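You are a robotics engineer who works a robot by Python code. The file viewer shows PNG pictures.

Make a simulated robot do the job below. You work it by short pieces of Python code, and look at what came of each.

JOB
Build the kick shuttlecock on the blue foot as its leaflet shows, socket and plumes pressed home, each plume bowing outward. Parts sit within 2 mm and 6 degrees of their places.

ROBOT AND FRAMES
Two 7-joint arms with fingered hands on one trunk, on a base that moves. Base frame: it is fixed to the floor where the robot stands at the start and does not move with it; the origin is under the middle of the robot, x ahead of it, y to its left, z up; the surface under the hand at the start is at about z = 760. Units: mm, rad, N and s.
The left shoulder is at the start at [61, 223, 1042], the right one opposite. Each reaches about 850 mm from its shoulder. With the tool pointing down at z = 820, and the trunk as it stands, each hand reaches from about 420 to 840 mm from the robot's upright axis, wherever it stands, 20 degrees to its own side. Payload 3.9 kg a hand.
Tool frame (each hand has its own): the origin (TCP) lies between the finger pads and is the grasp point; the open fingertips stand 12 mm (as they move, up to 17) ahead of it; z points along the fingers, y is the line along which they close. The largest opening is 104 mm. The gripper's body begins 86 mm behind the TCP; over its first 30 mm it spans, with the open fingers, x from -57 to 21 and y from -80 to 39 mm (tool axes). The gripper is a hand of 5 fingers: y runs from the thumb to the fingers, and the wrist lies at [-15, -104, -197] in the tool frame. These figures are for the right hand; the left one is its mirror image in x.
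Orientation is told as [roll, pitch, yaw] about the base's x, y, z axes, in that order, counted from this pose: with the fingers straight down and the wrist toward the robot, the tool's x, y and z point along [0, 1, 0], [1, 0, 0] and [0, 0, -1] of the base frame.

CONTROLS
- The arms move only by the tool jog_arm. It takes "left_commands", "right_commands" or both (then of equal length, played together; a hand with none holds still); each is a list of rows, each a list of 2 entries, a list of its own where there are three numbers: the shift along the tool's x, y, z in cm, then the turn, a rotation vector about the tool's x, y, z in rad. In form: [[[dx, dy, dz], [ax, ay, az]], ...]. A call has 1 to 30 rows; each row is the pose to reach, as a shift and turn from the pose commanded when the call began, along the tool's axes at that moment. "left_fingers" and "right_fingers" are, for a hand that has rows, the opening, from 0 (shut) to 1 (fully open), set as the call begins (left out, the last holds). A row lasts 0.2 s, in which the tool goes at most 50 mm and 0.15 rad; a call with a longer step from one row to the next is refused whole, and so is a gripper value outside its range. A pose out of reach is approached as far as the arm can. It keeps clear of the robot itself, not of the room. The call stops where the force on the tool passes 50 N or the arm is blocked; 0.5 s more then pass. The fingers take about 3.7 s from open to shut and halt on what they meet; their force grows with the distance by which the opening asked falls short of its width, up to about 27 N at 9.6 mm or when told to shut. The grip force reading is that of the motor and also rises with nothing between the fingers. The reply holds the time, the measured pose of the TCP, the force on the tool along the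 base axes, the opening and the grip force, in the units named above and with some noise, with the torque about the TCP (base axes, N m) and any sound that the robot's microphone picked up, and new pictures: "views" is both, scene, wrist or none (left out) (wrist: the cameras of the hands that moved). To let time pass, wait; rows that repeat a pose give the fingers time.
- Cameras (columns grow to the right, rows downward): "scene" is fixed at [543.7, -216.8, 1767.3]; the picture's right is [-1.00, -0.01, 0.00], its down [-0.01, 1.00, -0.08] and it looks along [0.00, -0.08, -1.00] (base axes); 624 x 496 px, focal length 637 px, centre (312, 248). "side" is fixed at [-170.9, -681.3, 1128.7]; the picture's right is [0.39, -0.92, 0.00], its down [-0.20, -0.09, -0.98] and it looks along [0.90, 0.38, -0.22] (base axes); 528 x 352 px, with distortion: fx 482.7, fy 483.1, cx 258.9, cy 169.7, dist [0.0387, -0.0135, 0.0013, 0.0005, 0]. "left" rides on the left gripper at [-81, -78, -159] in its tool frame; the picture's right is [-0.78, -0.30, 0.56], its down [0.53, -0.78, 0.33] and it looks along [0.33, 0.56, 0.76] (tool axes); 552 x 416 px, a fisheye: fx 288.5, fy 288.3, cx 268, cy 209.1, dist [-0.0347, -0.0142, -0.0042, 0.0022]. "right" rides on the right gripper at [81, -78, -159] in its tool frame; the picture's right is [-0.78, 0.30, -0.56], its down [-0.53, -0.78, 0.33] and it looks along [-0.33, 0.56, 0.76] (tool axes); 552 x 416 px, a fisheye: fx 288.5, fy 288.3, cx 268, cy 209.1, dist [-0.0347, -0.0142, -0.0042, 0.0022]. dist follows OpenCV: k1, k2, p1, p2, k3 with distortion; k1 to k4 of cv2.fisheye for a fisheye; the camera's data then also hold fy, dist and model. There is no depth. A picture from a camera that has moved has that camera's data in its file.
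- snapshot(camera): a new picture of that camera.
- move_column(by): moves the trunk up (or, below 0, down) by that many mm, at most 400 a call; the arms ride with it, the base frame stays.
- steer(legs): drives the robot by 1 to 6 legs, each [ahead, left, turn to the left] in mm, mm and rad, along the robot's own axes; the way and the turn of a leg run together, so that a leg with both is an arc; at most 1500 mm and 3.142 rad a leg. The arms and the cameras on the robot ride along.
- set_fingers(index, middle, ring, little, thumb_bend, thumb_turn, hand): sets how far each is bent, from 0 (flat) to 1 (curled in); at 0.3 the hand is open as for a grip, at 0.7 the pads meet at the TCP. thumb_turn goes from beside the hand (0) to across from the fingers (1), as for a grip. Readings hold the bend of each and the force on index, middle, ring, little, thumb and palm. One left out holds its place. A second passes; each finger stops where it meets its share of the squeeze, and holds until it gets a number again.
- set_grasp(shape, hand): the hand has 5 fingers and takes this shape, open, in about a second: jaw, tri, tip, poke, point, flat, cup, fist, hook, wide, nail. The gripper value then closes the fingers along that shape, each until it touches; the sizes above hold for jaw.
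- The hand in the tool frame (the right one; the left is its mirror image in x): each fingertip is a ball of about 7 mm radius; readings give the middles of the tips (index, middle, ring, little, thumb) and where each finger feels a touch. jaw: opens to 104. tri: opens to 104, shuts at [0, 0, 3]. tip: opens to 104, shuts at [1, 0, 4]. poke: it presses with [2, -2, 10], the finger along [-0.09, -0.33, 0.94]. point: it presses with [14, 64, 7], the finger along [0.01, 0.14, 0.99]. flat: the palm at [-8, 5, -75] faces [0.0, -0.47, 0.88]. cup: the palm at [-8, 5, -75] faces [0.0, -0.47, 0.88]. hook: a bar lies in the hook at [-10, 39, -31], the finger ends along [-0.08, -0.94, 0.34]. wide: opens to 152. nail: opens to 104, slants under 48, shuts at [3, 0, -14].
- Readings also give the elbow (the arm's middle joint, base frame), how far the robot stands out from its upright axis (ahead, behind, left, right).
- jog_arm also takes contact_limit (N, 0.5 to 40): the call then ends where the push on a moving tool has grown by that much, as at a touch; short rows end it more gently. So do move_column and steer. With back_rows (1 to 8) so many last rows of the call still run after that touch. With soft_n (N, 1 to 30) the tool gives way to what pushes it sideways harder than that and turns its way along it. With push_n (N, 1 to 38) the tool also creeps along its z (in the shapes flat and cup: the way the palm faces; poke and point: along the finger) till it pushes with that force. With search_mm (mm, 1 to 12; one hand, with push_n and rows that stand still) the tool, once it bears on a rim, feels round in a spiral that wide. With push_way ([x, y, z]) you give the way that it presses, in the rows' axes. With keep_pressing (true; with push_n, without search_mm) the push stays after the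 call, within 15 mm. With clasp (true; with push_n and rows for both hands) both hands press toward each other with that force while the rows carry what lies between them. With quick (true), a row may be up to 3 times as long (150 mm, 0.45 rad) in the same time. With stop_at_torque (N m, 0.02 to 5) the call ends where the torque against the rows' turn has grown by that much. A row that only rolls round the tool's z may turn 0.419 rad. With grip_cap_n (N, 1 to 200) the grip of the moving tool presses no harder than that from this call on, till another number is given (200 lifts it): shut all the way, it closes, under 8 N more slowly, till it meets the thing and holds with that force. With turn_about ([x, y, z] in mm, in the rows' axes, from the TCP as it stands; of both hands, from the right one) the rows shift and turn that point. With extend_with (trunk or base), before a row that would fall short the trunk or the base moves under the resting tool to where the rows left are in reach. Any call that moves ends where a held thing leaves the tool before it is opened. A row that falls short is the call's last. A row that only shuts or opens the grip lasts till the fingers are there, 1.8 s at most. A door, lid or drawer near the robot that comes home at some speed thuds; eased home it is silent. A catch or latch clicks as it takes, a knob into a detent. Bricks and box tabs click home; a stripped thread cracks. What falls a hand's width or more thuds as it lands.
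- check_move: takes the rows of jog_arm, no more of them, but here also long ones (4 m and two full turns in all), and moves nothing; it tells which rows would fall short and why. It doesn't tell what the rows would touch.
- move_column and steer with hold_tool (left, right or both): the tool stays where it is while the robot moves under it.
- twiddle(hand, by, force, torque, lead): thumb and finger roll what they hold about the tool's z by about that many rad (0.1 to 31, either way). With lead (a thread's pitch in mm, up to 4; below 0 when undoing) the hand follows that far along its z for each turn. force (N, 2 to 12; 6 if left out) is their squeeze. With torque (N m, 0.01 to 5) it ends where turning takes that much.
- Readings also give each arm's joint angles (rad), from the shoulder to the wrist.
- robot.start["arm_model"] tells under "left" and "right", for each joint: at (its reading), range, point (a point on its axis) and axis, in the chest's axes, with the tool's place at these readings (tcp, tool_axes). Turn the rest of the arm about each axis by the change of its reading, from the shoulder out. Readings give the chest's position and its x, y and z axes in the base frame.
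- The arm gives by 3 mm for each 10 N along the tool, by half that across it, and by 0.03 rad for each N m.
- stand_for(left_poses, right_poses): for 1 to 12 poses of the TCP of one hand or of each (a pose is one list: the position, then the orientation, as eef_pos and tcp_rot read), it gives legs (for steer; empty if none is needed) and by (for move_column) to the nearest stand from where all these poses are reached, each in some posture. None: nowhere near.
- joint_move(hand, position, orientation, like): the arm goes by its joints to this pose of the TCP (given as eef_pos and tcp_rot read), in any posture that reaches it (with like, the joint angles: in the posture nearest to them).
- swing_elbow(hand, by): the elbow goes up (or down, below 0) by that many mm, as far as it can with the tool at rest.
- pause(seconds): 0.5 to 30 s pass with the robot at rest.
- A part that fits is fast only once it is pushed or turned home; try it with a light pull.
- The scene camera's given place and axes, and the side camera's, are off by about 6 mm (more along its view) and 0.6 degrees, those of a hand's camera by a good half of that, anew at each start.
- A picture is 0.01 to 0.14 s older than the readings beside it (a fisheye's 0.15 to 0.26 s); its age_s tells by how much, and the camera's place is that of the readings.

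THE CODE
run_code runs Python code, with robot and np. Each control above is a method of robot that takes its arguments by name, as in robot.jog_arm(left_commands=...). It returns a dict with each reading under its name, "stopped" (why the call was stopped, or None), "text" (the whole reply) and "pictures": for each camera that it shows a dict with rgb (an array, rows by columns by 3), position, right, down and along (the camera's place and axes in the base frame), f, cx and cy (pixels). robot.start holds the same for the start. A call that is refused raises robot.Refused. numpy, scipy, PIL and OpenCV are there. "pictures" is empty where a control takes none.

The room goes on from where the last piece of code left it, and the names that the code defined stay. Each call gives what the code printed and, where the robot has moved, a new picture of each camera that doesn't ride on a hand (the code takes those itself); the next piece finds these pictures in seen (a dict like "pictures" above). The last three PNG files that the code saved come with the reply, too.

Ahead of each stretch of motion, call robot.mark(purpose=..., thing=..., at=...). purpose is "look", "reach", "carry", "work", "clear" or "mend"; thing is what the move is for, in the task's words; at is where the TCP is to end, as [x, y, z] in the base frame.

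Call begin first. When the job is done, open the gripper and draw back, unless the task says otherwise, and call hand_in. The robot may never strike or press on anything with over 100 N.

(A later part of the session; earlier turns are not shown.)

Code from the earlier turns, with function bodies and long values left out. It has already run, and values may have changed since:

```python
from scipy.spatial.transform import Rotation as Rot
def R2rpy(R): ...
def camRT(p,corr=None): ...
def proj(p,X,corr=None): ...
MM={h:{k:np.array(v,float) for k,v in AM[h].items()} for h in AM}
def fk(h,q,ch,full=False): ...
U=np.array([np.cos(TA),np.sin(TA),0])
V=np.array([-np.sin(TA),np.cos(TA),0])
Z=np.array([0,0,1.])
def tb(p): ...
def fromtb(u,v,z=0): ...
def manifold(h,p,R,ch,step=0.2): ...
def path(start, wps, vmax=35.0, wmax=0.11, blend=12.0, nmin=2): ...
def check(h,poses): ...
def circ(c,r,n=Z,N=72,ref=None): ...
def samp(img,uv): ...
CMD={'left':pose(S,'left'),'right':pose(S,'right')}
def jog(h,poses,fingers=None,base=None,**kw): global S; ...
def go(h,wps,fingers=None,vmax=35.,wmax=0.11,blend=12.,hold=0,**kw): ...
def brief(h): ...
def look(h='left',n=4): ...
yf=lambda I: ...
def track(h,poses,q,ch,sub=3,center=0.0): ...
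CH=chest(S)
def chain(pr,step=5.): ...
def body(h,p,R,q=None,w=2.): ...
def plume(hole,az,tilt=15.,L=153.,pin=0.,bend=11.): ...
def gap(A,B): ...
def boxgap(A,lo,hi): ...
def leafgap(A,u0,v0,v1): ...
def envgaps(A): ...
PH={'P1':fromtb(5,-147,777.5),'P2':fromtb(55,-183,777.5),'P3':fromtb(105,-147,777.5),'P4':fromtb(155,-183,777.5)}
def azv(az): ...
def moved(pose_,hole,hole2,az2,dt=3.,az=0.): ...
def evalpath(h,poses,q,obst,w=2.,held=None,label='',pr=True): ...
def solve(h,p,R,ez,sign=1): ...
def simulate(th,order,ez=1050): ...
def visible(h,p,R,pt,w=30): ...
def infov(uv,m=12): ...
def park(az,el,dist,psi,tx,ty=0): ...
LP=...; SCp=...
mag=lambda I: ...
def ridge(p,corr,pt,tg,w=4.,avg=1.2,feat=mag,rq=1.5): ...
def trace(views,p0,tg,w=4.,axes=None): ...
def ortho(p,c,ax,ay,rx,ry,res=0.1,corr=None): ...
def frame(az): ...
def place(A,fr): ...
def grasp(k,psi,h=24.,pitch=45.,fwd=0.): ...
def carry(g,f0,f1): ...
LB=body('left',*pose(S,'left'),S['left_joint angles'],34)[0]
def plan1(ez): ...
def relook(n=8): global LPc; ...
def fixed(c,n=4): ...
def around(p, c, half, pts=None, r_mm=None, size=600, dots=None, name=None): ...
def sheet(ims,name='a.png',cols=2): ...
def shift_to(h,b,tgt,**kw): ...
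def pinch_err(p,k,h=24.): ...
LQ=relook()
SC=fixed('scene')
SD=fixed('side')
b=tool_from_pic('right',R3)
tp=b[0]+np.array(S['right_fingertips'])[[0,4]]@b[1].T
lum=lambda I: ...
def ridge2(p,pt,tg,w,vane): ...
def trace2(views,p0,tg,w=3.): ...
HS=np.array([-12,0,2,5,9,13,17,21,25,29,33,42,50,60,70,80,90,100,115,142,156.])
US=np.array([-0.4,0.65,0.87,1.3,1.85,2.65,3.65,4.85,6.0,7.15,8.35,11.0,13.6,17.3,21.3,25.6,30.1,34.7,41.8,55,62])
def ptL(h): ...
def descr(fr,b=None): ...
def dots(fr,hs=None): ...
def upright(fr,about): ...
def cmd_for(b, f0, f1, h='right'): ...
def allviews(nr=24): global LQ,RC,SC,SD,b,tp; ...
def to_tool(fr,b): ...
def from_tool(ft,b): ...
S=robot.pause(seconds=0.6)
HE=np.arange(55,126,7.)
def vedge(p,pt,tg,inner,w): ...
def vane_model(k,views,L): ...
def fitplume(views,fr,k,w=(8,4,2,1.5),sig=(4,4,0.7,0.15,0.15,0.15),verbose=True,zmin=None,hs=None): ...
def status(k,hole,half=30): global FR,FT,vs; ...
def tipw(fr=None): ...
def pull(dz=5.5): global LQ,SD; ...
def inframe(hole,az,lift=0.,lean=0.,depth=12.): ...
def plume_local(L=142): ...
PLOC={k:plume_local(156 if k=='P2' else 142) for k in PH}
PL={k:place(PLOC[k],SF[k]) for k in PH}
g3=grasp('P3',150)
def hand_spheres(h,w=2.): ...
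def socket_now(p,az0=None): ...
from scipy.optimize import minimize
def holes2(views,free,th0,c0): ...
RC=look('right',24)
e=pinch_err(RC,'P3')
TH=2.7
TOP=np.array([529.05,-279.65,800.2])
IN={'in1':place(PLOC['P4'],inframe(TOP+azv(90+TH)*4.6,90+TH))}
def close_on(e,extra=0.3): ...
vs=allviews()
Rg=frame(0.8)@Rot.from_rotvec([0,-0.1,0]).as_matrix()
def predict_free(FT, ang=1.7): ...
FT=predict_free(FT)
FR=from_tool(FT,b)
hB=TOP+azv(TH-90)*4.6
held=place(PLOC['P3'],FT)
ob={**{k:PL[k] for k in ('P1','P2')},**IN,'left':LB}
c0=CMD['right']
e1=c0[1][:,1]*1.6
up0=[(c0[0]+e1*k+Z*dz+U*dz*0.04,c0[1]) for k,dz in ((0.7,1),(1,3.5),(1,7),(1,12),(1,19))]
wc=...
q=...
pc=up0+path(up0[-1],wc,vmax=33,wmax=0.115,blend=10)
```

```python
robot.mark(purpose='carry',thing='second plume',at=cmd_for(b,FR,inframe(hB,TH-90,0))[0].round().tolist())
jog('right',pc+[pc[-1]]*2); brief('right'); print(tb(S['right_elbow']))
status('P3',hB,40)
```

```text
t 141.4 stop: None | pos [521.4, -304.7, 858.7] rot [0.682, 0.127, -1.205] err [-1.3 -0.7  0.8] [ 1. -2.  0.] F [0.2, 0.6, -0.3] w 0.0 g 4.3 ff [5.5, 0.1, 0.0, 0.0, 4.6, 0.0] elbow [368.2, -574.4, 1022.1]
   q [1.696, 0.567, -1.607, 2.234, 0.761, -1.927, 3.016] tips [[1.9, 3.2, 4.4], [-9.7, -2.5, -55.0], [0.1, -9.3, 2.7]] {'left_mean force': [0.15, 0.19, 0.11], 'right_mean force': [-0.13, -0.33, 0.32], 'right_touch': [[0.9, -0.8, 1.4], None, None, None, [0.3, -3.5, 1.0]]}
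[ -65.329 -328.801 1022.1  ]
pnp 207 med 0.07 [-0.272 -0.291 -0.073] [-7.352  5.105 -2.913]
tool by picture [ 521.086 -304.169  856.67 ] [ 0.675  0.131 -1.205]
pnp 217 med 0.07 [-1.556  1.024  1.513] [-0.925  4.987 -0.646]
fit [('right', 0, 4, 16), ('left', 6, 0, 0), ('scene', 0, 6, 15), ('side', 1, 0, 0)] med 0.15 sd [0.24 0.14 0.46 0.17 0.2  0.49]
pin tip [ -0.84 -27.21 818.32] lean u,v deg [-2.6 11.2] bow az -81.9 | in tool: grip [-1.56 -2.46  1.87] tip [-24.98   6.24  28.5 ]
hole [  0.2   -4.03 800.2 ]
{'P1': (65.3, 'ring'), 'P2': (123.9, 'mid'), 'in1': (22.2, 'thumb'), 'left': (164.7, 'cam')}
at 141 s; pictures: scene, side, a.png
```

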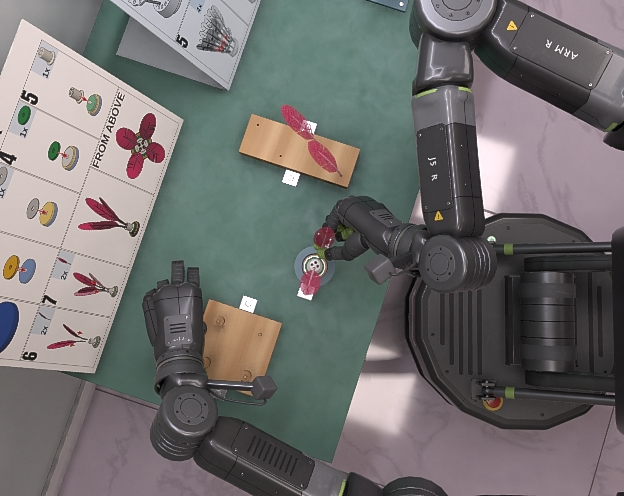

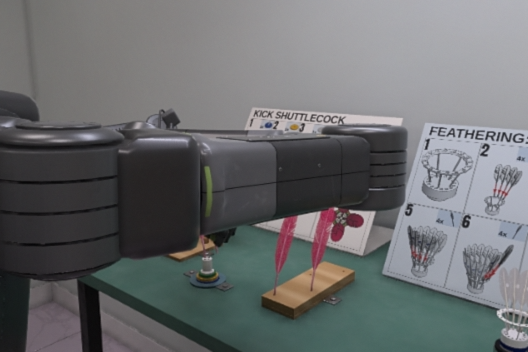

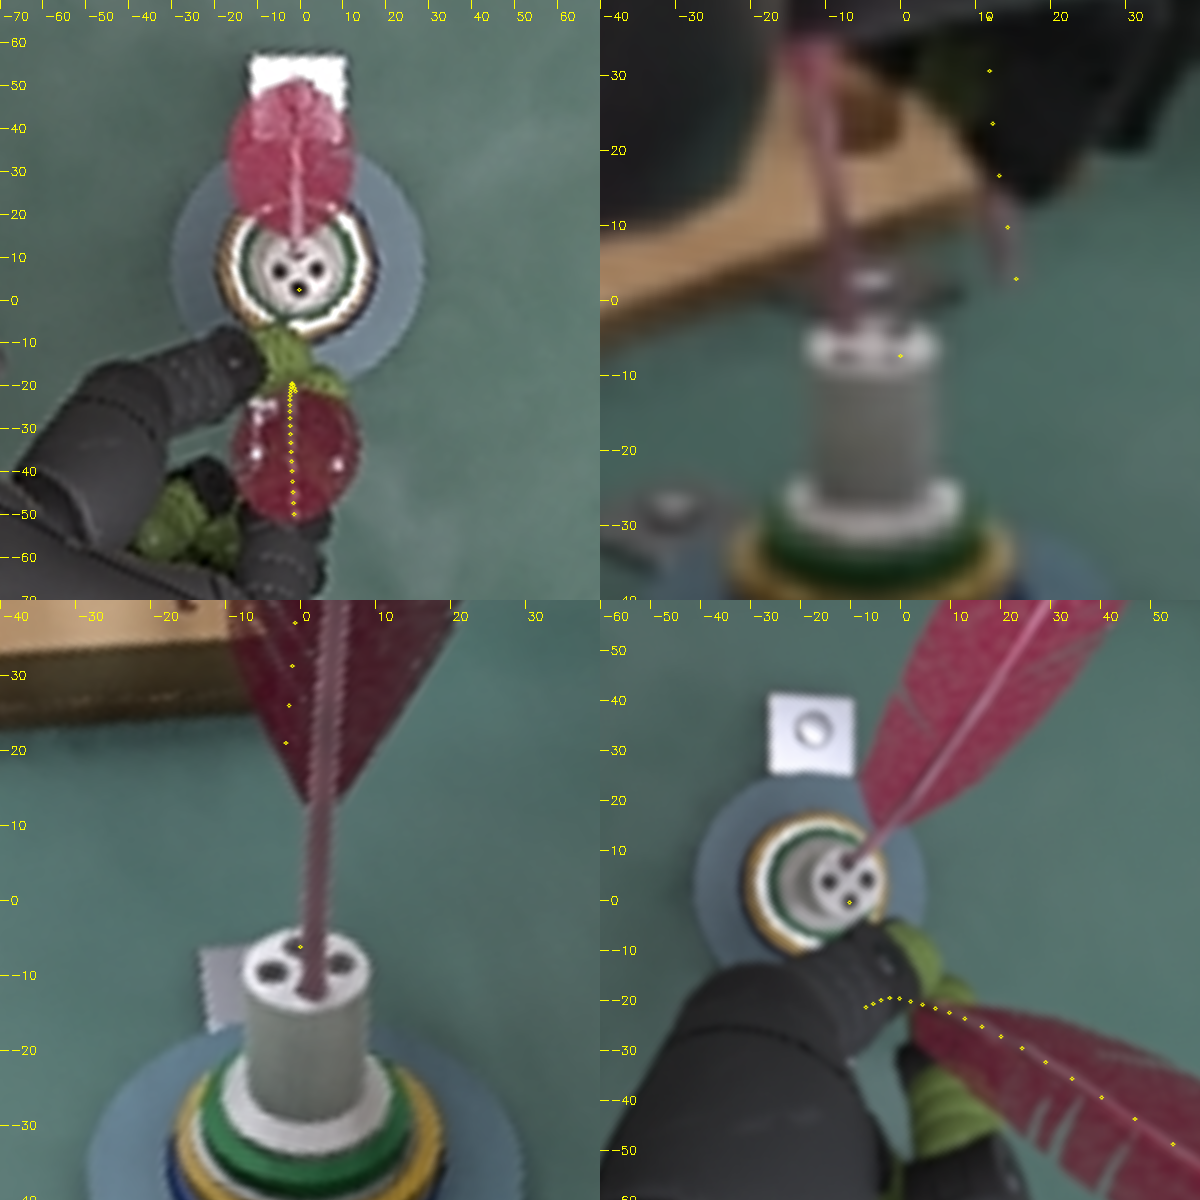

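```python
import inspect
status('P3',hB,36)
from PIL import Image
Image.fromarray(RC['rgb']).resize((1104,832)).save('b.png')
Image.fromarray(LQ['rgb']).resize((1104,832)).save('c.png')
print(S['text'])
```

```text
pnp 207 med 0.07 [-0.351 -0.362 -0.086] [-7.565  5.367 -3.051]
tool by picture [ 521.112 -304.17   856.704] [ 0.675  0.131 -1.205]
pnp 217 med 0.07 [-1.53   1.016  1.499] [-0.922  4.845 -0.581]
fit [('right', 0, 3, 16), ('left', 6, 0, 0), ('scene', 0, 5, 15), ('side', 1, 0, 0)] med 0.19 sd [0.26 0.16 0.45 0.21 0.22 0.47]
pin tip [ -0.94 -27.28 818.45] lean u,v deg [-2.5 11.3] bow az -82.0 | in tool: grip [-1.58 -2.52  1.74] tip [-25.02   6.21  28.34]
hole [  0.2   -4.03 800.2 ]
{'P1': (65.3, 'ring'), 'P2': (123.9, 'mid'), 'in1': (22.2, 'thumb'), 'left': (164.7, 'cam')}
clock: 141.4
left_eef_pos: [714.7, -235.4, 830.5]
left_tcp_rot: [0.155, -0.302, -1.487]
left_ft_force: [-0.3, 0.7, -0.4]
left_mean force: [0.15, 0.19, 0.11]
left_ft_torque: [0.03, 0.0, -0.05]
left_grip_width: 34.0
left_grasp_force: 0.1
left_shape: tri
left_bend: [0.57, 0.57, 0.95, 0.96, 0.57, 1.0]
left_finger forces: [0.1, 0.0, 0.1, 0.1, 0.1, 0.0]
left_fingertips: [[-9.7, 23.6, 4.4], [8.0, 24.0, 3.5], [25.7, -7.4, -55.6], [35.3, -7.9, -62.3], [-0.1, -25.6, 2.1]]
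left_joint angles: [1.541, 0.105, -1.152, 0.644, 1.922, -1.042, -1.236]
left_elbow: [409.1, 46.0, 981.2]
right_eef_pos: [521.4, -304.7, 858.7]
right_tcp_rot: [0.682, 0.127, -1.205]
right_ft_force: [0.2, 0.6, -0.3]
right_mean force: [-0.13, -0.33, 0.32]
right_ft_torque: [0.0, 0.04, 0.01]
right_grip_width: 0.0
right_grasp_force: 4.3
right_shape: tip
right_bend: [0.68, 0.98, 1.0, 1.0, 0.69, 1.0]
right_finger forces: [5.5, 0.1, 0.0, 0.0, 4.6, 0.0]
right_fingertips: [[1.9, 3.2, 4.4], [-9.7, -2.5, -55.0], [-24.5, -5.7, -61.8], [-36.2, -7.1, -68.2], [0.1, -9.3, 2.7]]
right_touch: [[0.9, -0.8, 1.4], -, -, -, [0.3, -3.5, 1.0]]
right_joint angles: [1.696, 0.567, -1.607, 2.234, 0.761, -1.927, 3.016]
right_elbow: [368.2, -574.4, 1022.1]
right joints allow a turn about the tool's z of: [0.0, -6.283]
trunk travel left (down, up): [-167.0, 225.0]
robot x, y, heading: [24.2, -190.7, -0.004]
stands out: [742.0, 426.0, 316.0, 445.0]
chest position: [48.2, -192.8, 1047.4]
chest axes: [[0.9832, -0.0029, -0.1827], [0.0031, 1.0, 0.0006], [0.1827, -0.0012, 0.9832]]
at 141 s; pictures: a.png, b.png, c.png
```

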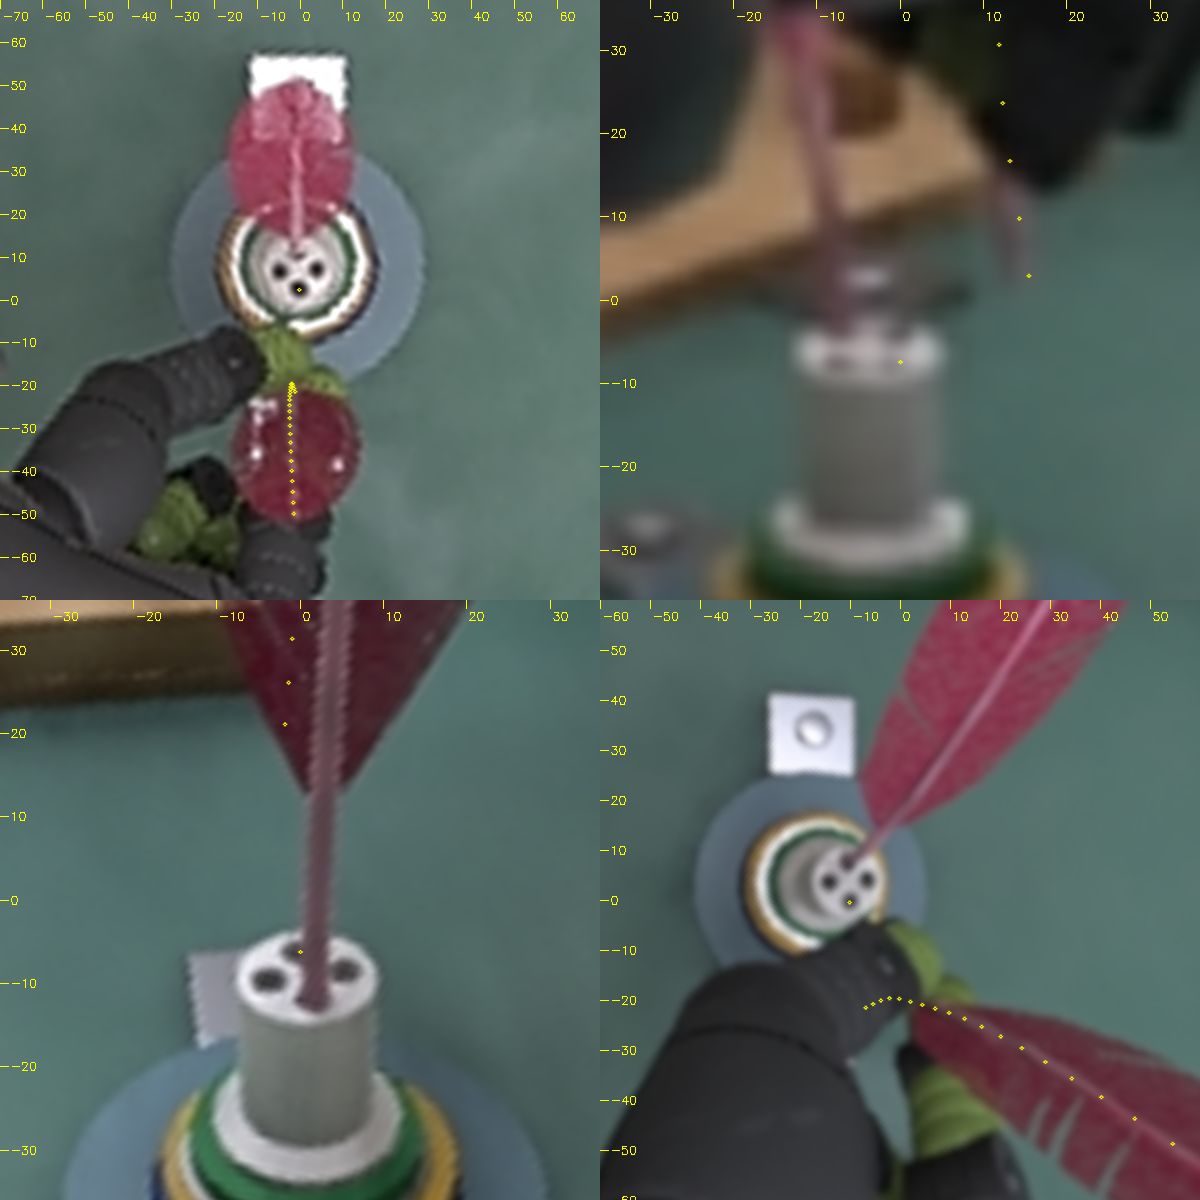

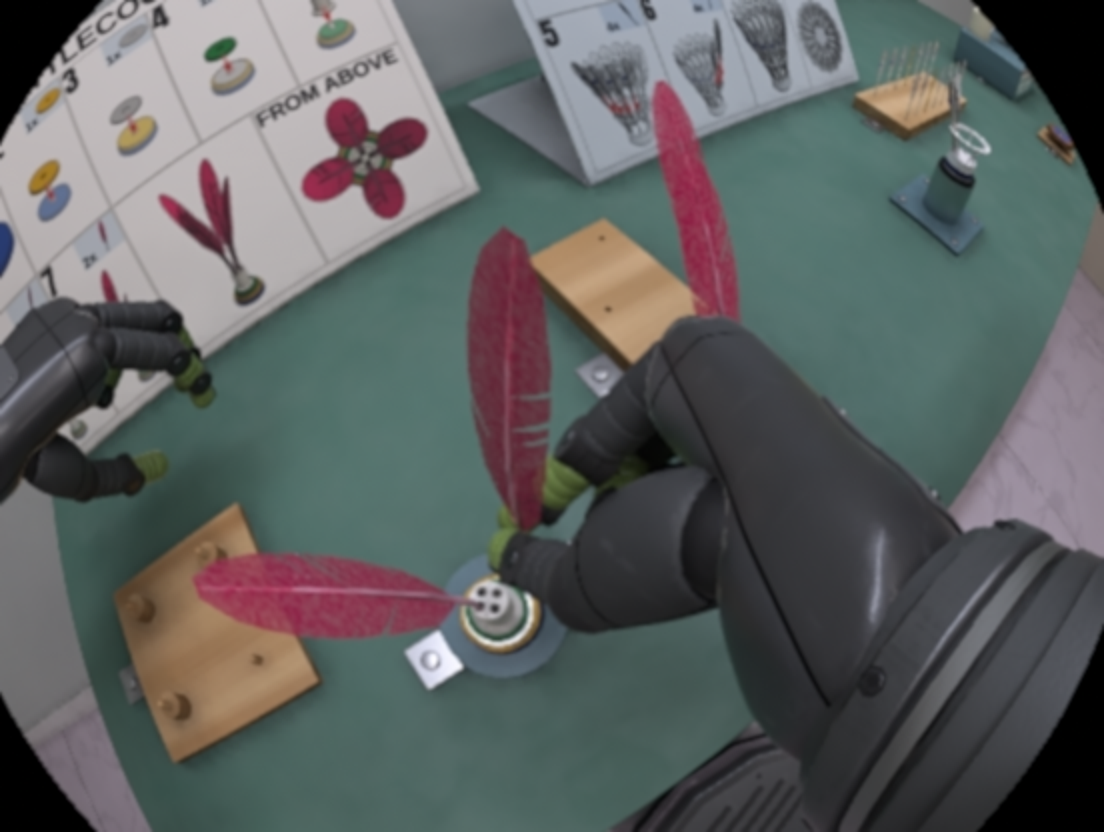

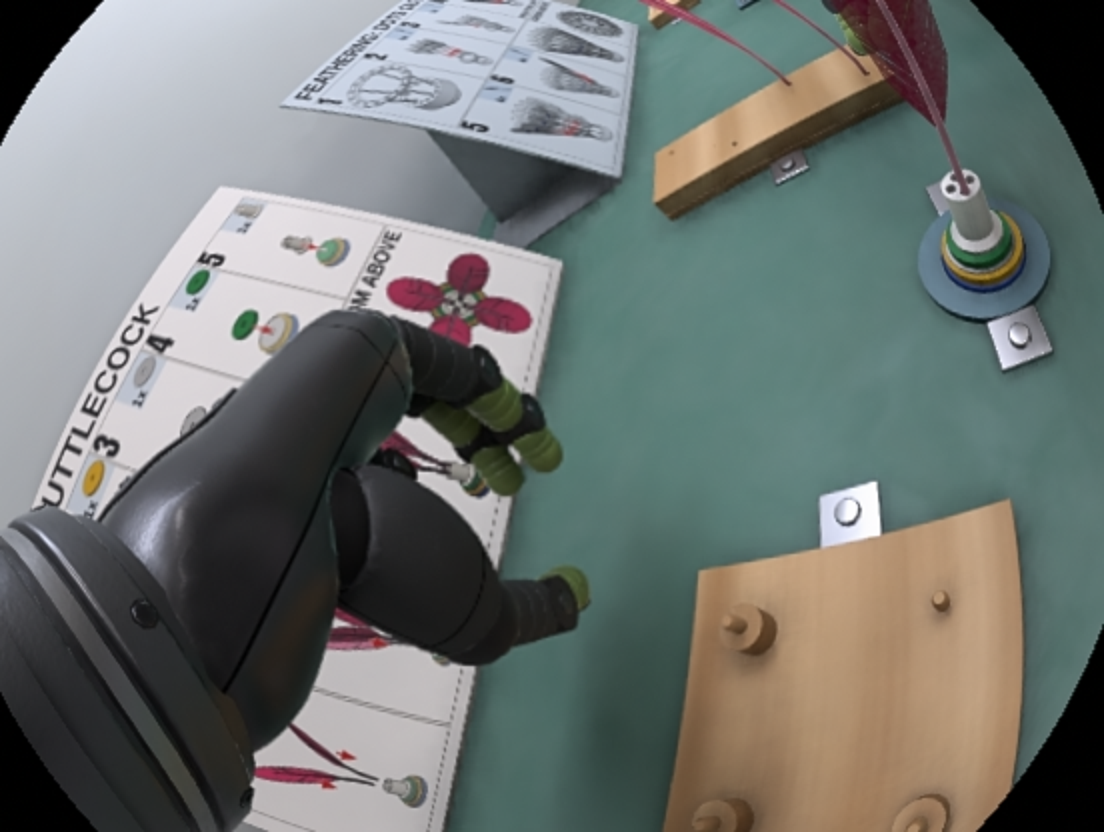

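```python
F2=FR
for i in range(2):
    F2=fitplume([RC,SC,SD],F2,'P3',w=(10,6,4,2,1.5),sig=(3,3,1.5,.1,.1,.1)); descr(F2,b)
dd=np.r_[dots(F2),[hB]]
c=tipw(F2)+Z*10
sheet([around(SD,c,25),around(SD,c,25,dots=dd),around(SD,c+Z*70,90),around(SD,c+Z*70,90,dots=dd)],'a.png')
tg=cmd_for(b,F2,inframe(hB,TH-90,17))
print(tb(tg[0]),R2rpy(tg[1]), tb(CMD['right'][0]),R2rpy(CMD['right'][1]))
ps=path(CMD['right'],[tg],10,0.11,12)
print(len(ps),check('right',ps))
q=evalpath('right',ps,np.array(S['right_joint angles']),ob,label='in'); print(q.round(2))
print(MM['right']['range'])
```

```text
fit [('right', 0, 3, 15), ('scene', 0, 6, 15), ('side', 1, 0, 0)] med 0.1 sd [0.27 0.3  0.72 0.27 0.2  0.48]
pin tip [ -1.62 -27.   818.47] lean u,v deg [-2.2 11.1] bow az -81.8 | in tool: grip [-1.8  -2.93  1.59] tip [-25.35   5.57  28.17]
fit [('right', 0, 3, 15), ('scene', 0, 6, 15), ('side', 1, 0, 0)] med 0.1 sd [0.27 0.3  0.71 0.27 0.2  0.48]
pin tip [ -1.75 -26.96 818.43] lean u,v deg [-2.1 11.1] bow az -81.8 | in tool: grip [-1.86 -3.    1.6 ] tip [-25.44   5.46  28.17]
[  4.005  -9.303 844.246] [ 0.775  0.302 -1.282] [  1.205 -24.543 857.94 ] [ 0.68   0.127 -1.206]
every row is in reach
5 True
in 5 ik True margin 0.01 j 7 elbow [ -81. -330.  939.] {'in1': (3.7, 'thumb', 4)}
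[ 1.37  0.55 -1.32  2.2   0.55 -1.96  2.99]
[[-1.152  2.967]
 [-0.401  2.566]
 [-2.566  2.566]
 [ 0.035  2.513]
 [-2.862  2.862]
 [-2.007  2.007]
 [-3.002  3.002]]
at 141 s; pictures: scene, side, a.png
```

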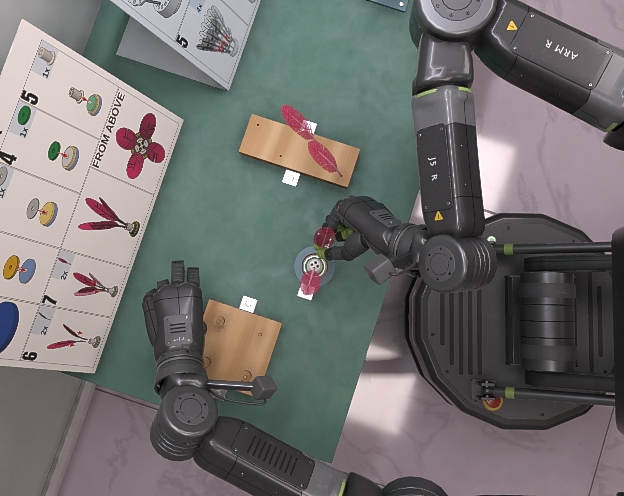

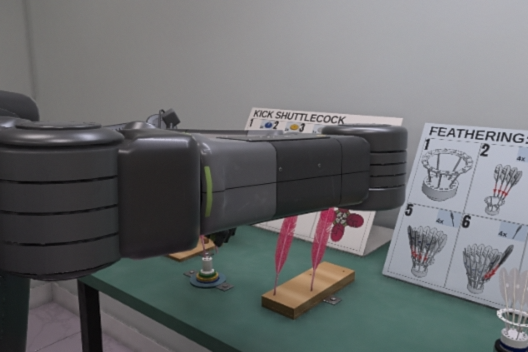

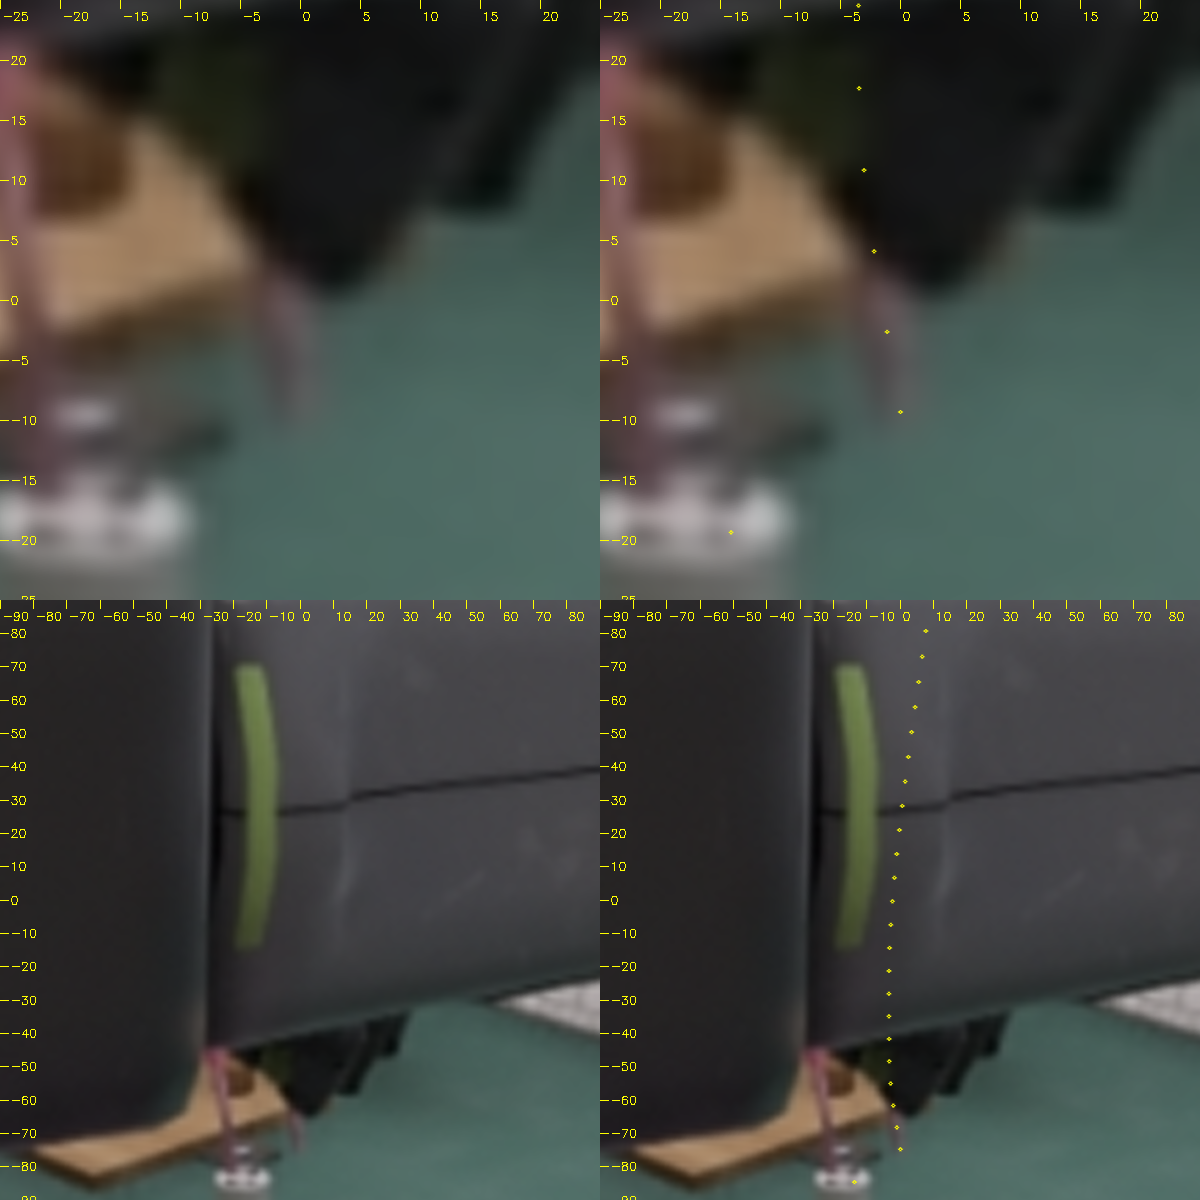

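```python
FR=F2; FT=to_tool(FR,b)
q0=np.array(S['right_joint angles'])
for lift in (17,6,0):
    t=carry(b,FR,inframe(hB,TH-90,lift))
    for w in (2,10,17):
        A,n=body('right',*t,None,w); g=gap(A,ob['in1']); print(lift,w,round(float(g[0]),1),n[g[1]],end=' | ')
    print()
tg0=cmd_for(b,FR,inframe(hB,TH-90,-3))
ps=path(CMD['right'],[tg,tg0],10,0.11,0)
print(check('right',ps)); q=evalpath('right',ps,q0,ob,label='in'); print(q.round(2))
A,n=body('right',*tg0,q); print(envgaps(A)); print({k:(round(float(gap(A,B)[0]),1),str(n[gap(A,B)[1]])) for k,B in ob.items()})
for s in sorted(manifold('right',*tg0,CH,0.08),key=lambda s:s[2][2]):
    if s[0]>-0.1: print(round(s[0],2),s[1].round(2),tb(s[2]).round())
```

```text
17 2 4.1 thumb | 17 10 2.5 thumb | 17 17 0.7 thumb | 
6 2 1.9 thumb | 6 10 0.4 thumb | 6 17 -1.3 thumb | 
0 2 0.8 thumb | 0 10 -0.8 thumb | 0 17 -2.3 thumb | 
every row is in reach
True
in 7 ik True margin 0.01 j 7 elbow [ -92. -331.  912.] {'in1': (-0.2, 'thumb', 6)}
[ 1.27  0.55 -1.28  2.19  0.45 -1.96  2.93]
{'table': (np.float64(48.751497882518265), np.int64(91)), 'stand': (np.float64(74.0739057031266), np.int64(91)), 'board': (np.float64(99.54404846919623), np.int64(0)), 'leaf1': (np.float64(248.64884162095098), np.int64(20)), 'leaf2': (np.float64(277.5554069660644), np.int64(52)), 'shuttle': (np.float64(73.17750183397695), np.int64(148))}
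{'P1': (65.0, 'index'), 'P2': (123.4, 'index'), 'in1': (-0.2, 'thumb'), 'left': (163.8, 'cam')}
0.11 [ 0.5  -0.16 -0.43  2.19 -0.55 -1.9   1.75] [-290. -169.  741.]
0.11 [ 0.5  -0.16 -0.43  2.19  2.59  1.9  -1.39] [-290. -169.  741.]
0.08 [ 0.52 -0.12 -0.45  2.19 -0.51 -1.92  1.8 ] [-280. -180.  741.]
0.08 [ 0.52 -0.12 -0.45  2.19  2.63  1.92 -1.35] [-280. -180.  741.]
0.13 [ 0.48 -0.2  -0.4   2.19 -0.58 -1.87  1.71] [-300. -159.  742.]
0.13 [ 0.48 -0.2  -0.4   2.19  2.56  1.87 -1.43] [-300. -159.  742.]
0.06 [ 0.54 -0.08 -0.48  2.19 -0.48 -1.95  1.84] [-271. -190.  742.]
0.06 [ 0.54 -0.08 -0.48  2.19  2.67  1.95 -1.3 ] [-271. -190.  742.]
0.16 [ 0.46 -0.24 -0.38  2.19 -0.62 -1.85  1.67] [-309. -148.  743.]
0.16 [ 0.46 -0.24 -0.38  2.19  2.53  1.85 -1.48] [-309. -148.  743.]
0.04 [ 0.56 -0.04 -0.5   2.19 -0.44 -1.97  1.89] [-261. -199.  744.]
0.04 [ 0.56 -0.04 -0.5   2.19  2.7   1.97 -1.26] [-261. -199.  744.]
0.12 [ 0.44 -0.28 -0.36  2.19 -0.65 -1.82  1.62] [-319. -137.  745.]
0.12 [ 0.44 -0.28 -0.36  2.19  2.49  1.82 -1.52] [-319. -137.  745.]
0.02 [ 0.58 -0.   -0.53  2.19 -0.4  -1.99  1.93] [-251. -209.  747.]
0.02 [ 0.58 -0.   -0.53  2.19  2.74  1.99 -1.21] [-251. -209.  747.]
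0.07 [ 0.43 -0.33 -0.33  2.19 -0.68 -1.79  1.58] [-329. -127.  748.]
0.07 [ 0.43 -0.33 -0.33  2.19  2.46  1.79 -1.56] [-329. -127.  748.]
0.0 [ 0.6   0.04 -0.56  2.19 -0.36 -2.    1.98] [-242. -218.  749.]
0.0 [ 0.6   0.04 -0.56  2.19  2.78  2.   -1.16] [-242. -218.  749.]
-0.01 [ 0.62  0.07 -0.58  2.19 -0.32 -2.02  2.02] [-233. -227.  753.]
-0.01 [ 0.62  0.07 -0.58  2.19  2.82  2.02 -1.12] [-233. -227.  753.]
-0.02 [ 0.65  0.11 -0.61  2.19 -0.28 -2.03  2.07] [-224. -235.  757.]
-0.02 [ 0.65  0.11 -0.61  2.19  2.86  2.03 -1.07] [-224. -235.  757.]
-0.04 [ 0.67  0.14 -0.64  2.19 -0.24 -2.04  2.12] [-215. -243.  762.]
-0.04 [ 0.67  0.14 -0.64  2.19  2.9   2.04 -1.02] [-215. -243.  762.]
-0.04 [ 0.7   0.17 -0.66  2.19 -0.2  -2.05  2.17] [-206. -251.  767.]
-0.08 [ 0.7   0.17 -0.66  2.19  2.94  2.05 -0.97] [-206. -251.  767.]
-0.05 [ 0.72  0.2  -0.69  2.19 -0.16 -2.06  2.21] [-198. -258.  772.]
-0.06 [ 0.75  0.23 -0.72  2.19 -0.12 -2.07  2.26] [-190. -265.  778.]
-0.06 [ 0.77  0.26 -0.75  2.19 -0.08 -2.07  2.31] [-182. -272.  785.]
-0.07 [ 0.8   0.29 -0.78  2.19 -0.04 -2.07  2.36] [-174. -278.  791.]
-0.07 [ 0.83  0.31 -0.82  2.19  0.   -2.07  2.4 ] [-166. -284.  799.]
-0.07 [ 0.86  0.34 -0.85  2.19  0.04 -2.07  2.45] [-159. -290.  806.]
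-0.06 [ 0.89  0.36 -0.88  2.19  0.08 -2.07  2.5 ] [-152. -296.  814.]
-0.06 [ 0.92  0.39 -0.92  2.19  0.12 -2.07  2.54] [-145. -301.  822.]
-0.05 [ 0.99  0.43 -0.99  2.19  0.2  -2.05  2.63] [-131. -310.  840.]
-0.08 [ 0.99  0.43 -0.99  2.19 -2.95  2.05 -0.51] [-131. -310.  840.]
-0.04 [ 1.02  0.45 -1.03  2.19  0.23 -2.04  2.68] [-125. -314.  849.]
-0.05 [ 1.02  0.45 -1.03  2.19 -2.91  2.04 -0.47] [-125. -314.  849.]
-0.03 [ 1.06  0.47 -1.06  2.19  0.27 -2.03  2.72] [-119. -317.  858.]
-0.03 [ 1.06  0.47 -1.06  2.19 -2.87  2.03 -0.42] [-119. -317.  858.]
-0.02 [ 1.1   0.49 -1.1   2.19  0.31 -2.02  2.76] [-114. -321.  868.]
-0.02 [ 1.1   0.49 -1.1   2.19 -2.84  2.02 -0.38] [-114. -321.  868.]
-0.0 [ 1.13  0.5  -1.14  2.19  0.34 -2.01  2.8 ] [-108. -324.  878.]
-0.0 [ 1.13  0.5  -1.14  2.19 -2.8   2.01 -0.34] [-108. -324.  878.]
0.01 [ 1.17  0.52 -1.19  2.19  0.38 -2.    2.84] [-103. -326.  888.]
0.01 [ 1.17  0.52 -1.19  2.19 -2.77  2.   -0.3 ] [-103. -326.  888.]
0.02 [ 1.21  0.53 -1.23  2.19  0.41 -1.98  2.88] [ -98. -328.  898.]
0.02 [ 1.21  0.53 -1.23  2.19 -2.73  1.98 -0.26] [ -98. -328.  898.]
0.04 [ 1.25  0.54 -1.27  2.19  0.44 -1.97  2.92] [ -94. -330.  908.]
0.04 [ 1.25  0.54 -1.27  2.19 -2.7   1.97 -0.22] [ -94. -330.  908.]
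0.04 [ 1.29  0.55 -1.31  2.19  0.47 -1.95  2.96] [ -90. -332.  919.]
0.06 [ 1.29  0.55 -1.31  2.19 -2.67  1.95 -0.18] [ -90. -332.  919.]
0.0 [ 1.34  0.56 -1.36  2.19  0.5  -1.93  3.  ] [ -86. -333.  930.]
0.08 [ 1.34  0.56 -1.36  2.19 -2.64  1.93 -0.14] [ -86. -333.  930.]
-0.03 [ 1.38  0.57 -1.4   2.19  0.53 -1.91  3.03] [ -82. -334.  940.]
0.1 [ 1.38  0.57 -1.4   2.19 -2.61  1.91 -0.11] [ -82. -334.  940.]
-0.07 [ 1.42  0.57 -1.45  2.19  0.56 -1.89  3.07] [ -79. -334.  951.]
0.12 [ 1.42  0.57 -1.45  2.19 -2.58  1.89 -0.07] [ -79. -334.  951.]
0.14 [ 1.46  0.58 -1.49  2.19 -2.55  1.87 -0.04] [ -76. -334.  963.]
0.16 [ 1.51  0.58 -1.54  2.19 -2.53  1.85 -0.  ] [ -73. -334.  974.]
0.18 [ 1.55  0.58 -1.59  2.19 -2.5   1.82  0.03] [ -70. -333.  985.]
-0.08 [ 1.6   0.58 -1.63  2.19  0.66 -1.8  -3.08] [ -68. -332.  997.]
0.21 [ 1.6   0.58 -1.63  2.19 -2.48  1.8   0.06] [ -68. -332.  997.]
-0.05 [ 1.64  0.57 -1.68  2.19  0.69 -1.77 -3.05] [ -67. -331. 1008.]
0.23 [ 1.64  0.57 -1.68  2.19 -2.45  1.77  0.09] [ -67. -331. 1008.]
-0.01 [ 1.69  0.57 -1.73  2.19  0.71 -1.75 -3.02] [ -65. -329. 1020.]
0.26 [ 1.69  0.57 -1.73  2.19 -2.43  1.75  0.12] [ -65. -329. 1020.]
0.02 [ 1.73  0.56 -1.77  2.19  0.73 -1.72 -2.99] [ -64. -327. 1032.]
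0.29 [ 1.73  0.56 -1.77  2.19 -2.41  1.72  0.16] [ -64. -327. 1032.]
0.05 [ 1.77  0.55 -1.82  2.19  0.76 -1.69 -2.96] [ -64. -324. 1043.]
0.31 [ 1.77  0.55 -1.82  2.19 -2.38  1.69  0.19] [ -64. -324. 1043.]
0.08 [ 1.82  0.54 -1.87  2.19  0.78 -1.66 -2.93] [ -63. -321. 1055.]
0.32 [ 1.82  0.54 -1.87  2.19 -2.36  1.66  0.22] [ -63. -321. 1055.]
0.11 [ 1.86  0.53 -1.91  2.19  0.8  -1.63 -2.9 ] [ -63. -318. 1067.]
0.32 [ 1.86  0.53 -1.91  2.19 -2.34  1.63  0.25] [ -63. -318. 1067.]
at 141 s; pictures: scene, side
```

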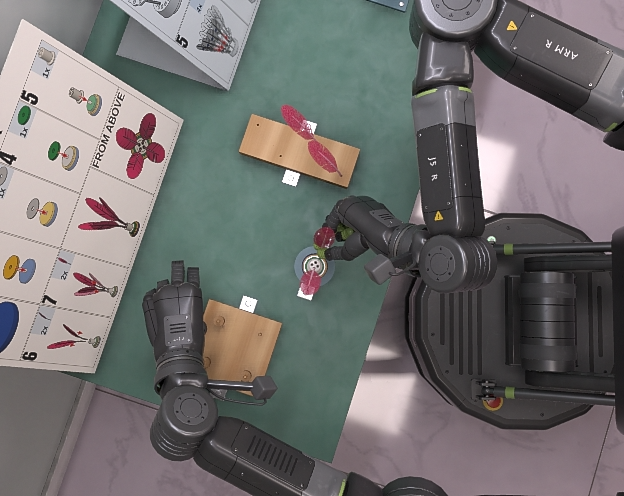

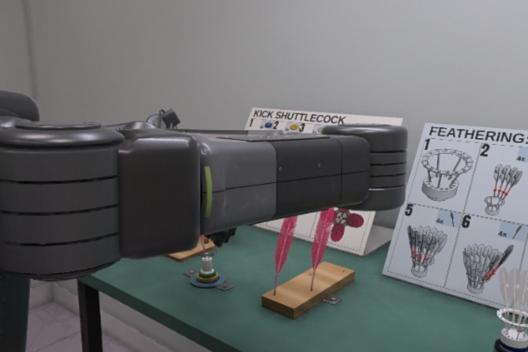

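```python
def sideclear(q,p,R):
    A,n=body('right',p,R,q); cam=camRT(SD,SD['corr'])[1]; A=A[n=='forearm']; out=[]
    for hz in range(0,70,2):
        d=hB+Z*hz-cam; d/=np.linalg.norm(d); r=A[:,:3]-cam; out.append((np.linalg.norm(r-np.outer(r@d,d),axis=1)-A[:,3]).min())
    return np.interp(0,out[::-1],np.arange(0,70,2)[::-1]), round(out[0],1)
print('now',sideclear(q0,*b),tb(fk('right',q0,CH,True)[2][5]))
q1=track('right',path(CMD['right'],[tg],10,0.11,0),q0,CH)[-1][0]; print('then',sideclear(q1,*tg),q1.round(2),tb(fk('right',q1,CH,True)[2][5]))
t=carry(b,FR,inframe(hB,TH-90,0)); A,n=body('right',*t,None,2); B=ob['in1']
D=np.linalg.norm(A[:,None,:3]-B[None,:,:3],axis=2)-A[:,None,3]-B[None,:,3]
for i in np.argsort(D.min(1))[:6]:
    j=D[i].argmin(); print(n[i],tb(A[i,:3]).round(1),A[i,3].round(1),'<->',tb(B[j,:3]).round(1),B[j,3],D[i,j].round(1))
print(HS,US.round(1),HE)
```

```text
now (np.float64(68.0), np.float64(86.9)) [-163.73   -41.655 1016.594]
then (np.float64(68.0), np.float64(43.3)) [ 1.38  0.56 -1.33  2.2   0.56 -1.96  2.99] [-153.549  -41.875  999.702]
thumb [ -0.9  -0.5 827.2] 7.0 <-> [ -0.4   8.2 824.6] 1.4 0.8
thumb [ -3.3  -1.2 830. ] 7.4 <-> [ -0.4   9.1 828.7] 1.4 2.0
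thumb [ -5.7  -1.9 832.8] 7.7 <-> [ -0.4   9.5 830.7] 1.4 3.6
thumb [ -8.   -2.6 835.6] 8.1 <-> [ -0.5   9.9 832.8] 1.4 5.4
thumb [-10.4  -3.3 838.4] 8.4 <-> [ -4.   11.2 838.9] 0.3 7.1
thumb [-12.8  -4.  841.2] 8.8 <-> [ -4.9  11.7 840.9] 0.3 8.4
[-12.   0.   2.   5.   9.  13.  17.  21.  25.  29.  33.  42.  50.  60.  70.  80.  90. 100. 115. 142. 156.] [-0.4  0.6  0.9  1.3  1.8  2.6  3.6  4.8  6.   7.2  8.4 11.  13.6 17.3 21.3 25.6 30.1 34.7 41.8 55.  62. ] [ 55.  62.  69.  76.  83.  90.  97. 104. 111. 118. 125.]
at 141 s; pictures: none, as the robot has not moved
```

```python
robot.mark(purpose='carry',thing='second plume',at=[float(x) for x in carry(b,FR,inframe(hB,TH-90,2))[0].round()])
go('right',[tg],vmax=8,wmax=0.04,hold=3); brief('right')
def status(k,hole,half=30,use=(0,1,2,3),w=(8,4,2,1.5)):
    global FR,FT,vs
    vs=allviews(); FR=fitplume([vs[i] for i in use],from_tool(FT,b),k,w=w,zmin=hole[2]+1.5,sig=(3,3,0.5,.1,.1,.1)); descr(FR,b); FT=to_tool(FR,b); print('hole',tb(hole).round(2))
    A,n=body('right',*b,S['right_joint angles']); print({k:(round(float(gap(A,B)[0]),1),str(n[gap(A,B)[1]])) for k,B in ob.items()})
    dd=np.r_[dots(FR),[hole]]
    sheet([around(SC,hole+Z*40,70,dots=dd),around(SD,hole+Z*8,half,dots=dd),around(LQ,hole+Z*8,half,dots=dd),around(RC,hole+Z*40,60,dots=dd)],'a.png')
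status('P3',hB,24,use=(0,2,3))
```

```text
t 143.7 stop: None | pos [530.3, -290.8, 844.0] rot [0.779, 0.302, -1.283] err [ 0.4 -0.5 -0.2] [ 1. -3. -2.] F [0.8, 0.2, 0.4] w 0.0 g 4.0 ff [5.6, 0.0, 0.0, 0.0, 4.7, 0.1] elbow [355.1, -569.9, 945.5]
   q [1.4, 0.553, -1.351, 2.211, 0.569, -1.967, 3.016] tips [[1.9, 3.2, 4.4], [-9.7, -2.5, -55.0], [0.1, -9.3, 2.7]] {'left_mean force': [-0.11, 0.22, 0.36], 'right_mean force': [-0.18, 0.51, 0.0], 'right_touch': [[1.1, -0.5, 0.9], None, None, None, [-0.6, -3.3, 1.0]]}
pnp 216 med 0.08 [0.342 0.577 0.395] [-4.216 -0.077  1.27 ]
tool by picture [ 529.403 -289.917  842.772] [ 0.777  0.305 -1.282]
pnp 219 med 0.07 [-1.688  0.885  1.381] [-1.181  4.504 -0.738]
fit [('right', 0, 3, 17), ('scene', 0, 11, 22)] med 0.13 sd [0.35 0.31 0.46 0.31 0.28 0.47]
pin tip [  2.91  -3.34 804.98] lean u,v deg [-0.9 -0.2] bow az -87.6 | in tool: grip [-1.01 -2.11  2.03] tip [-24.31   6.52  28.78]
hole [  0.2   -4.03 800.2 ]
{'P1': (70.4, 'index'), 'P2': (128.0, 'index'), 'in1': (3.3, 'thumb'), 'left': (162.5, 'index')}
at 144 s; pictures: scene, side, a.png
```

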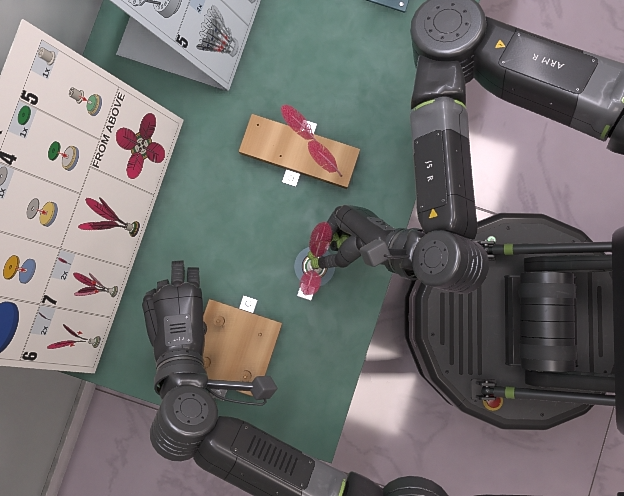

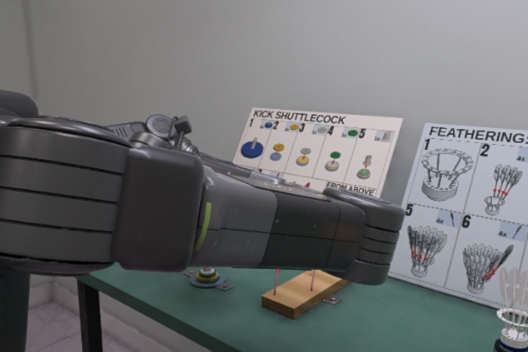

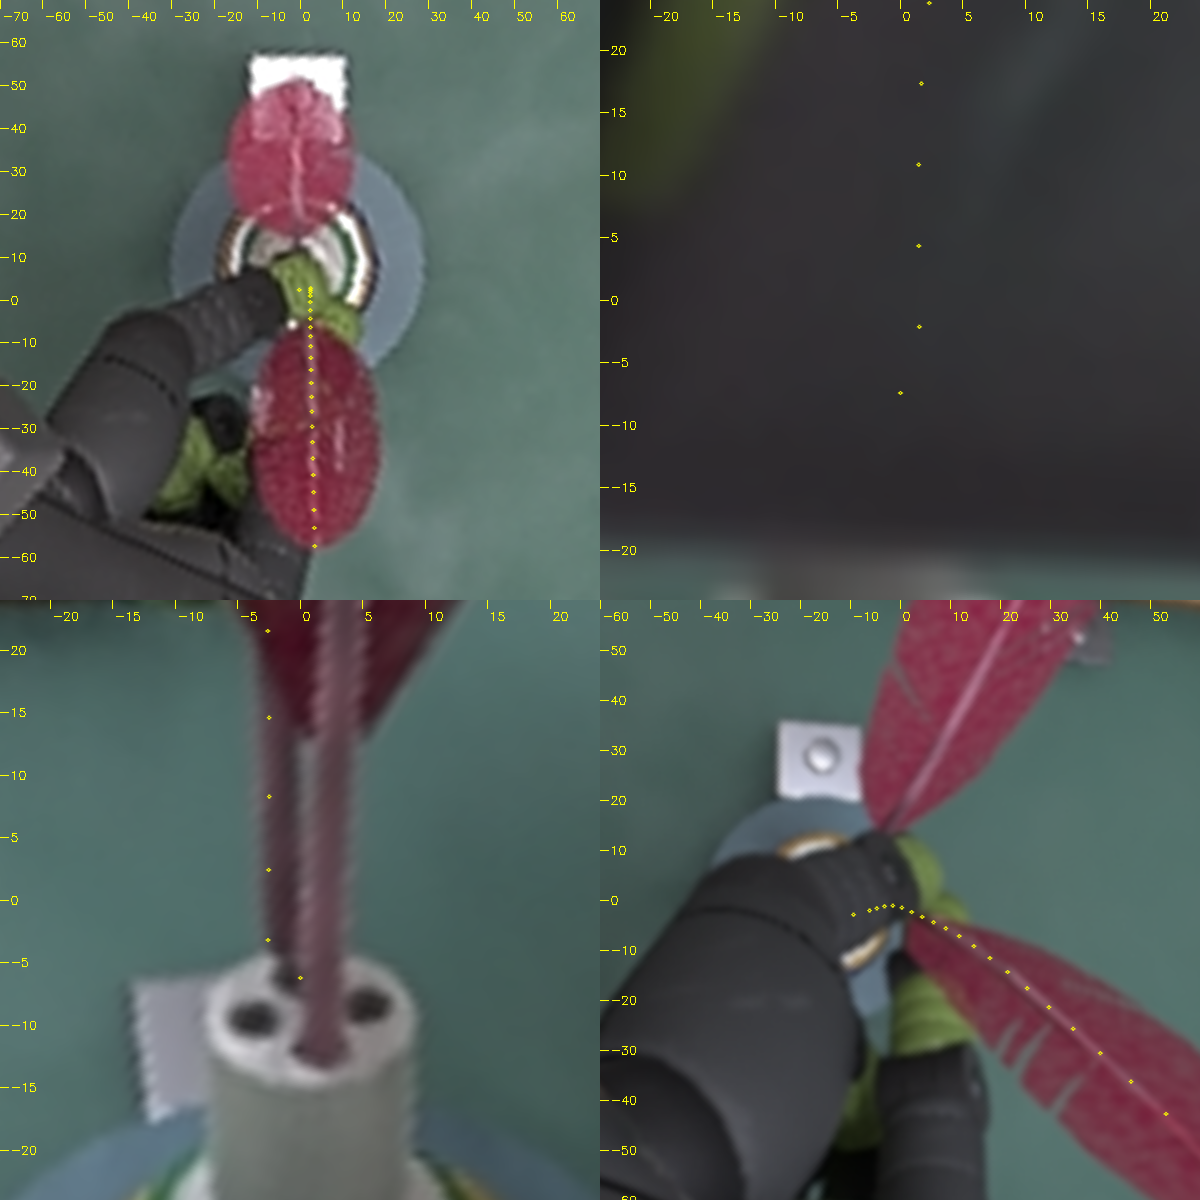

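```python
LQ=relook(24)
F2=fitplume([RC,LQ,SC],FR,'P3',w=(1.5,1.5,1.5),zmin=hB[2]+1.5,sig=(3,3,0.5,.1,.1,.1)); descr(F2,b)
import matplotlib
def prof(p,pt,tg_,half=5,step=0.25):
    cam=camRT(p,p['corr'])[1]; d=pt-cam; d/=np.linalg.norm(d); n=np.cross(d,tg_); n/=np.linalg.norm(n); s=np.arange(-half,half+1e-6,step)
    return s,np.mean([samp(p['rgb'],proj(p,pt+np.outer(s,n)+tg_*a,p['corr'])) for a in np.linspace(-1.5,1.5,7)],axis=0)
for h in (-10,-6,-2,2,6):
    pt=F2[0]+F2[1]@ptL(h)[0]; s,I=prof(LQ,pt,Z,6,0.5); print(h,(I[:,0]-I[:,1]).round().astype(int))
print(s)
dd=np.r_[dots(F2),circ(hB,2.3,N=12)[0]]
sheet([around(LQ,hB+Z*5,12),around(LQ,hB+Z*5,12,dots=dd)],'a.png')
```

```text
pnp 217 med 0.07 [-1.735  0.885  1.388] [-1.199  4.692 -0.762]
fit [('right', 0, 3, 17), ('left', 0, 1, 0), ('scene', 0, 11, 22)] med 0.12 sd [0.33 0.24 0.45 0.28 0.27 0.46]
pin tip [  3.24  -3.54 804.98] lean u,v deg [-1.  -0.1] bow az -87.7 | in tool: grip [-0.87 -1.89  2.06] tip [-24.13   6.85  28.82]
Traceback (most recent call last):
  File "code102", line 3, in <module>
    import matplotlib
ModuleNotFoundError: No module named 'matplotlib'
at 144 s; pictures: none, as the robot has not moved
```

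```python
def prof(p,pt,tg_,half=5,step=0.25):
    cam=camRT(p,p['corr'])[1]; d=pt-cam; d/=np.linalg.norm(d); n=np.cross(d,tg_); n/=np.linalg.norm(n); s=np.arange(-half,half+1e-6,step)
    return s,np.mean([samp(p['rgb'],proj(p,pt+np.outer(s,n)+tg_*a,p['corr'])) for a in np.linspace(-1.5,1.5,7)],axis=0)
np.set_printoptions(linewidth=200)
for h in (7,10,14,18,22):
    s,I=prof(LQ,hB+Z*h,Z,6,0.5); print(h,'G',I[:,1].round().astype(int)); print(h,'R',I[:,0].round().astype(int))
print(s)
dd=np.r_[dots(FR),circ(hB,2.3,N=12)[0]]
sheet([around(LQ,hB+Z*5,12),around(LQ,hB+Z*5,12,dots=dd)],'a.png')
```

```text
7 G [110 110 109 109 106 101  86  69  56  50  49  59  79  90  85  78  73  74  81  91  97  97  98 100 101]
7 R [ 81  81  82  84  88  91  86  77  71  68  69  79 100 113 109 103  98  96  97  99  94  85  79  76  75]
10 G [110 109 109 107 105  99  85  69  58  51  51  57  77  92  86  77  72  72  78  89  98  99 100 101 102]
10 R [ 81  81  82  85  89  92  88  79  74  70  68  74  94 110 107 100  96  94  94  97  95  87  81  78  76]
14 G [111 110 110 108 106 101  87  72  62  56  57  64  78  89  87  78  72  69  73  83  95 101 104 105 105]
14 R [ 82  82  83  85  89  93  89  82  78  75  75  79  92 105 105 100  94  91  89  91  93  90  84  81  79]
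18 G [110 110 109 108 106 104  92  74  62  56  54  63  82  94  89  77  69  66  68  78  92 102 105 106 106]
18 R [ 81  82  83  87  93 100  98  88  80  73  69  74  90 102 101  94  90  87  86  88  93  93  88  83  80]
22 G [110 109 108 107 105 100  89  75  64  55  53  62  82  95  94  83  71  66  65  72  85  96 101 105 107]
22 R [ 81  81  82  85  91  97  96  90  82  74  68  73  90 103 105  99  91  87  84  86  91  93  89  85  83]
[-6.  -5.5 -5.  -4.5 -4.  -3.5 -3.  -2.5 -2.  -1.5 -1.  -0.5  0.   0.5  1.   1.5  2.   2.5  3.   3.5  4.   4.5  5.   5.5  6. ]
at 144 s; pictures: a.png
```

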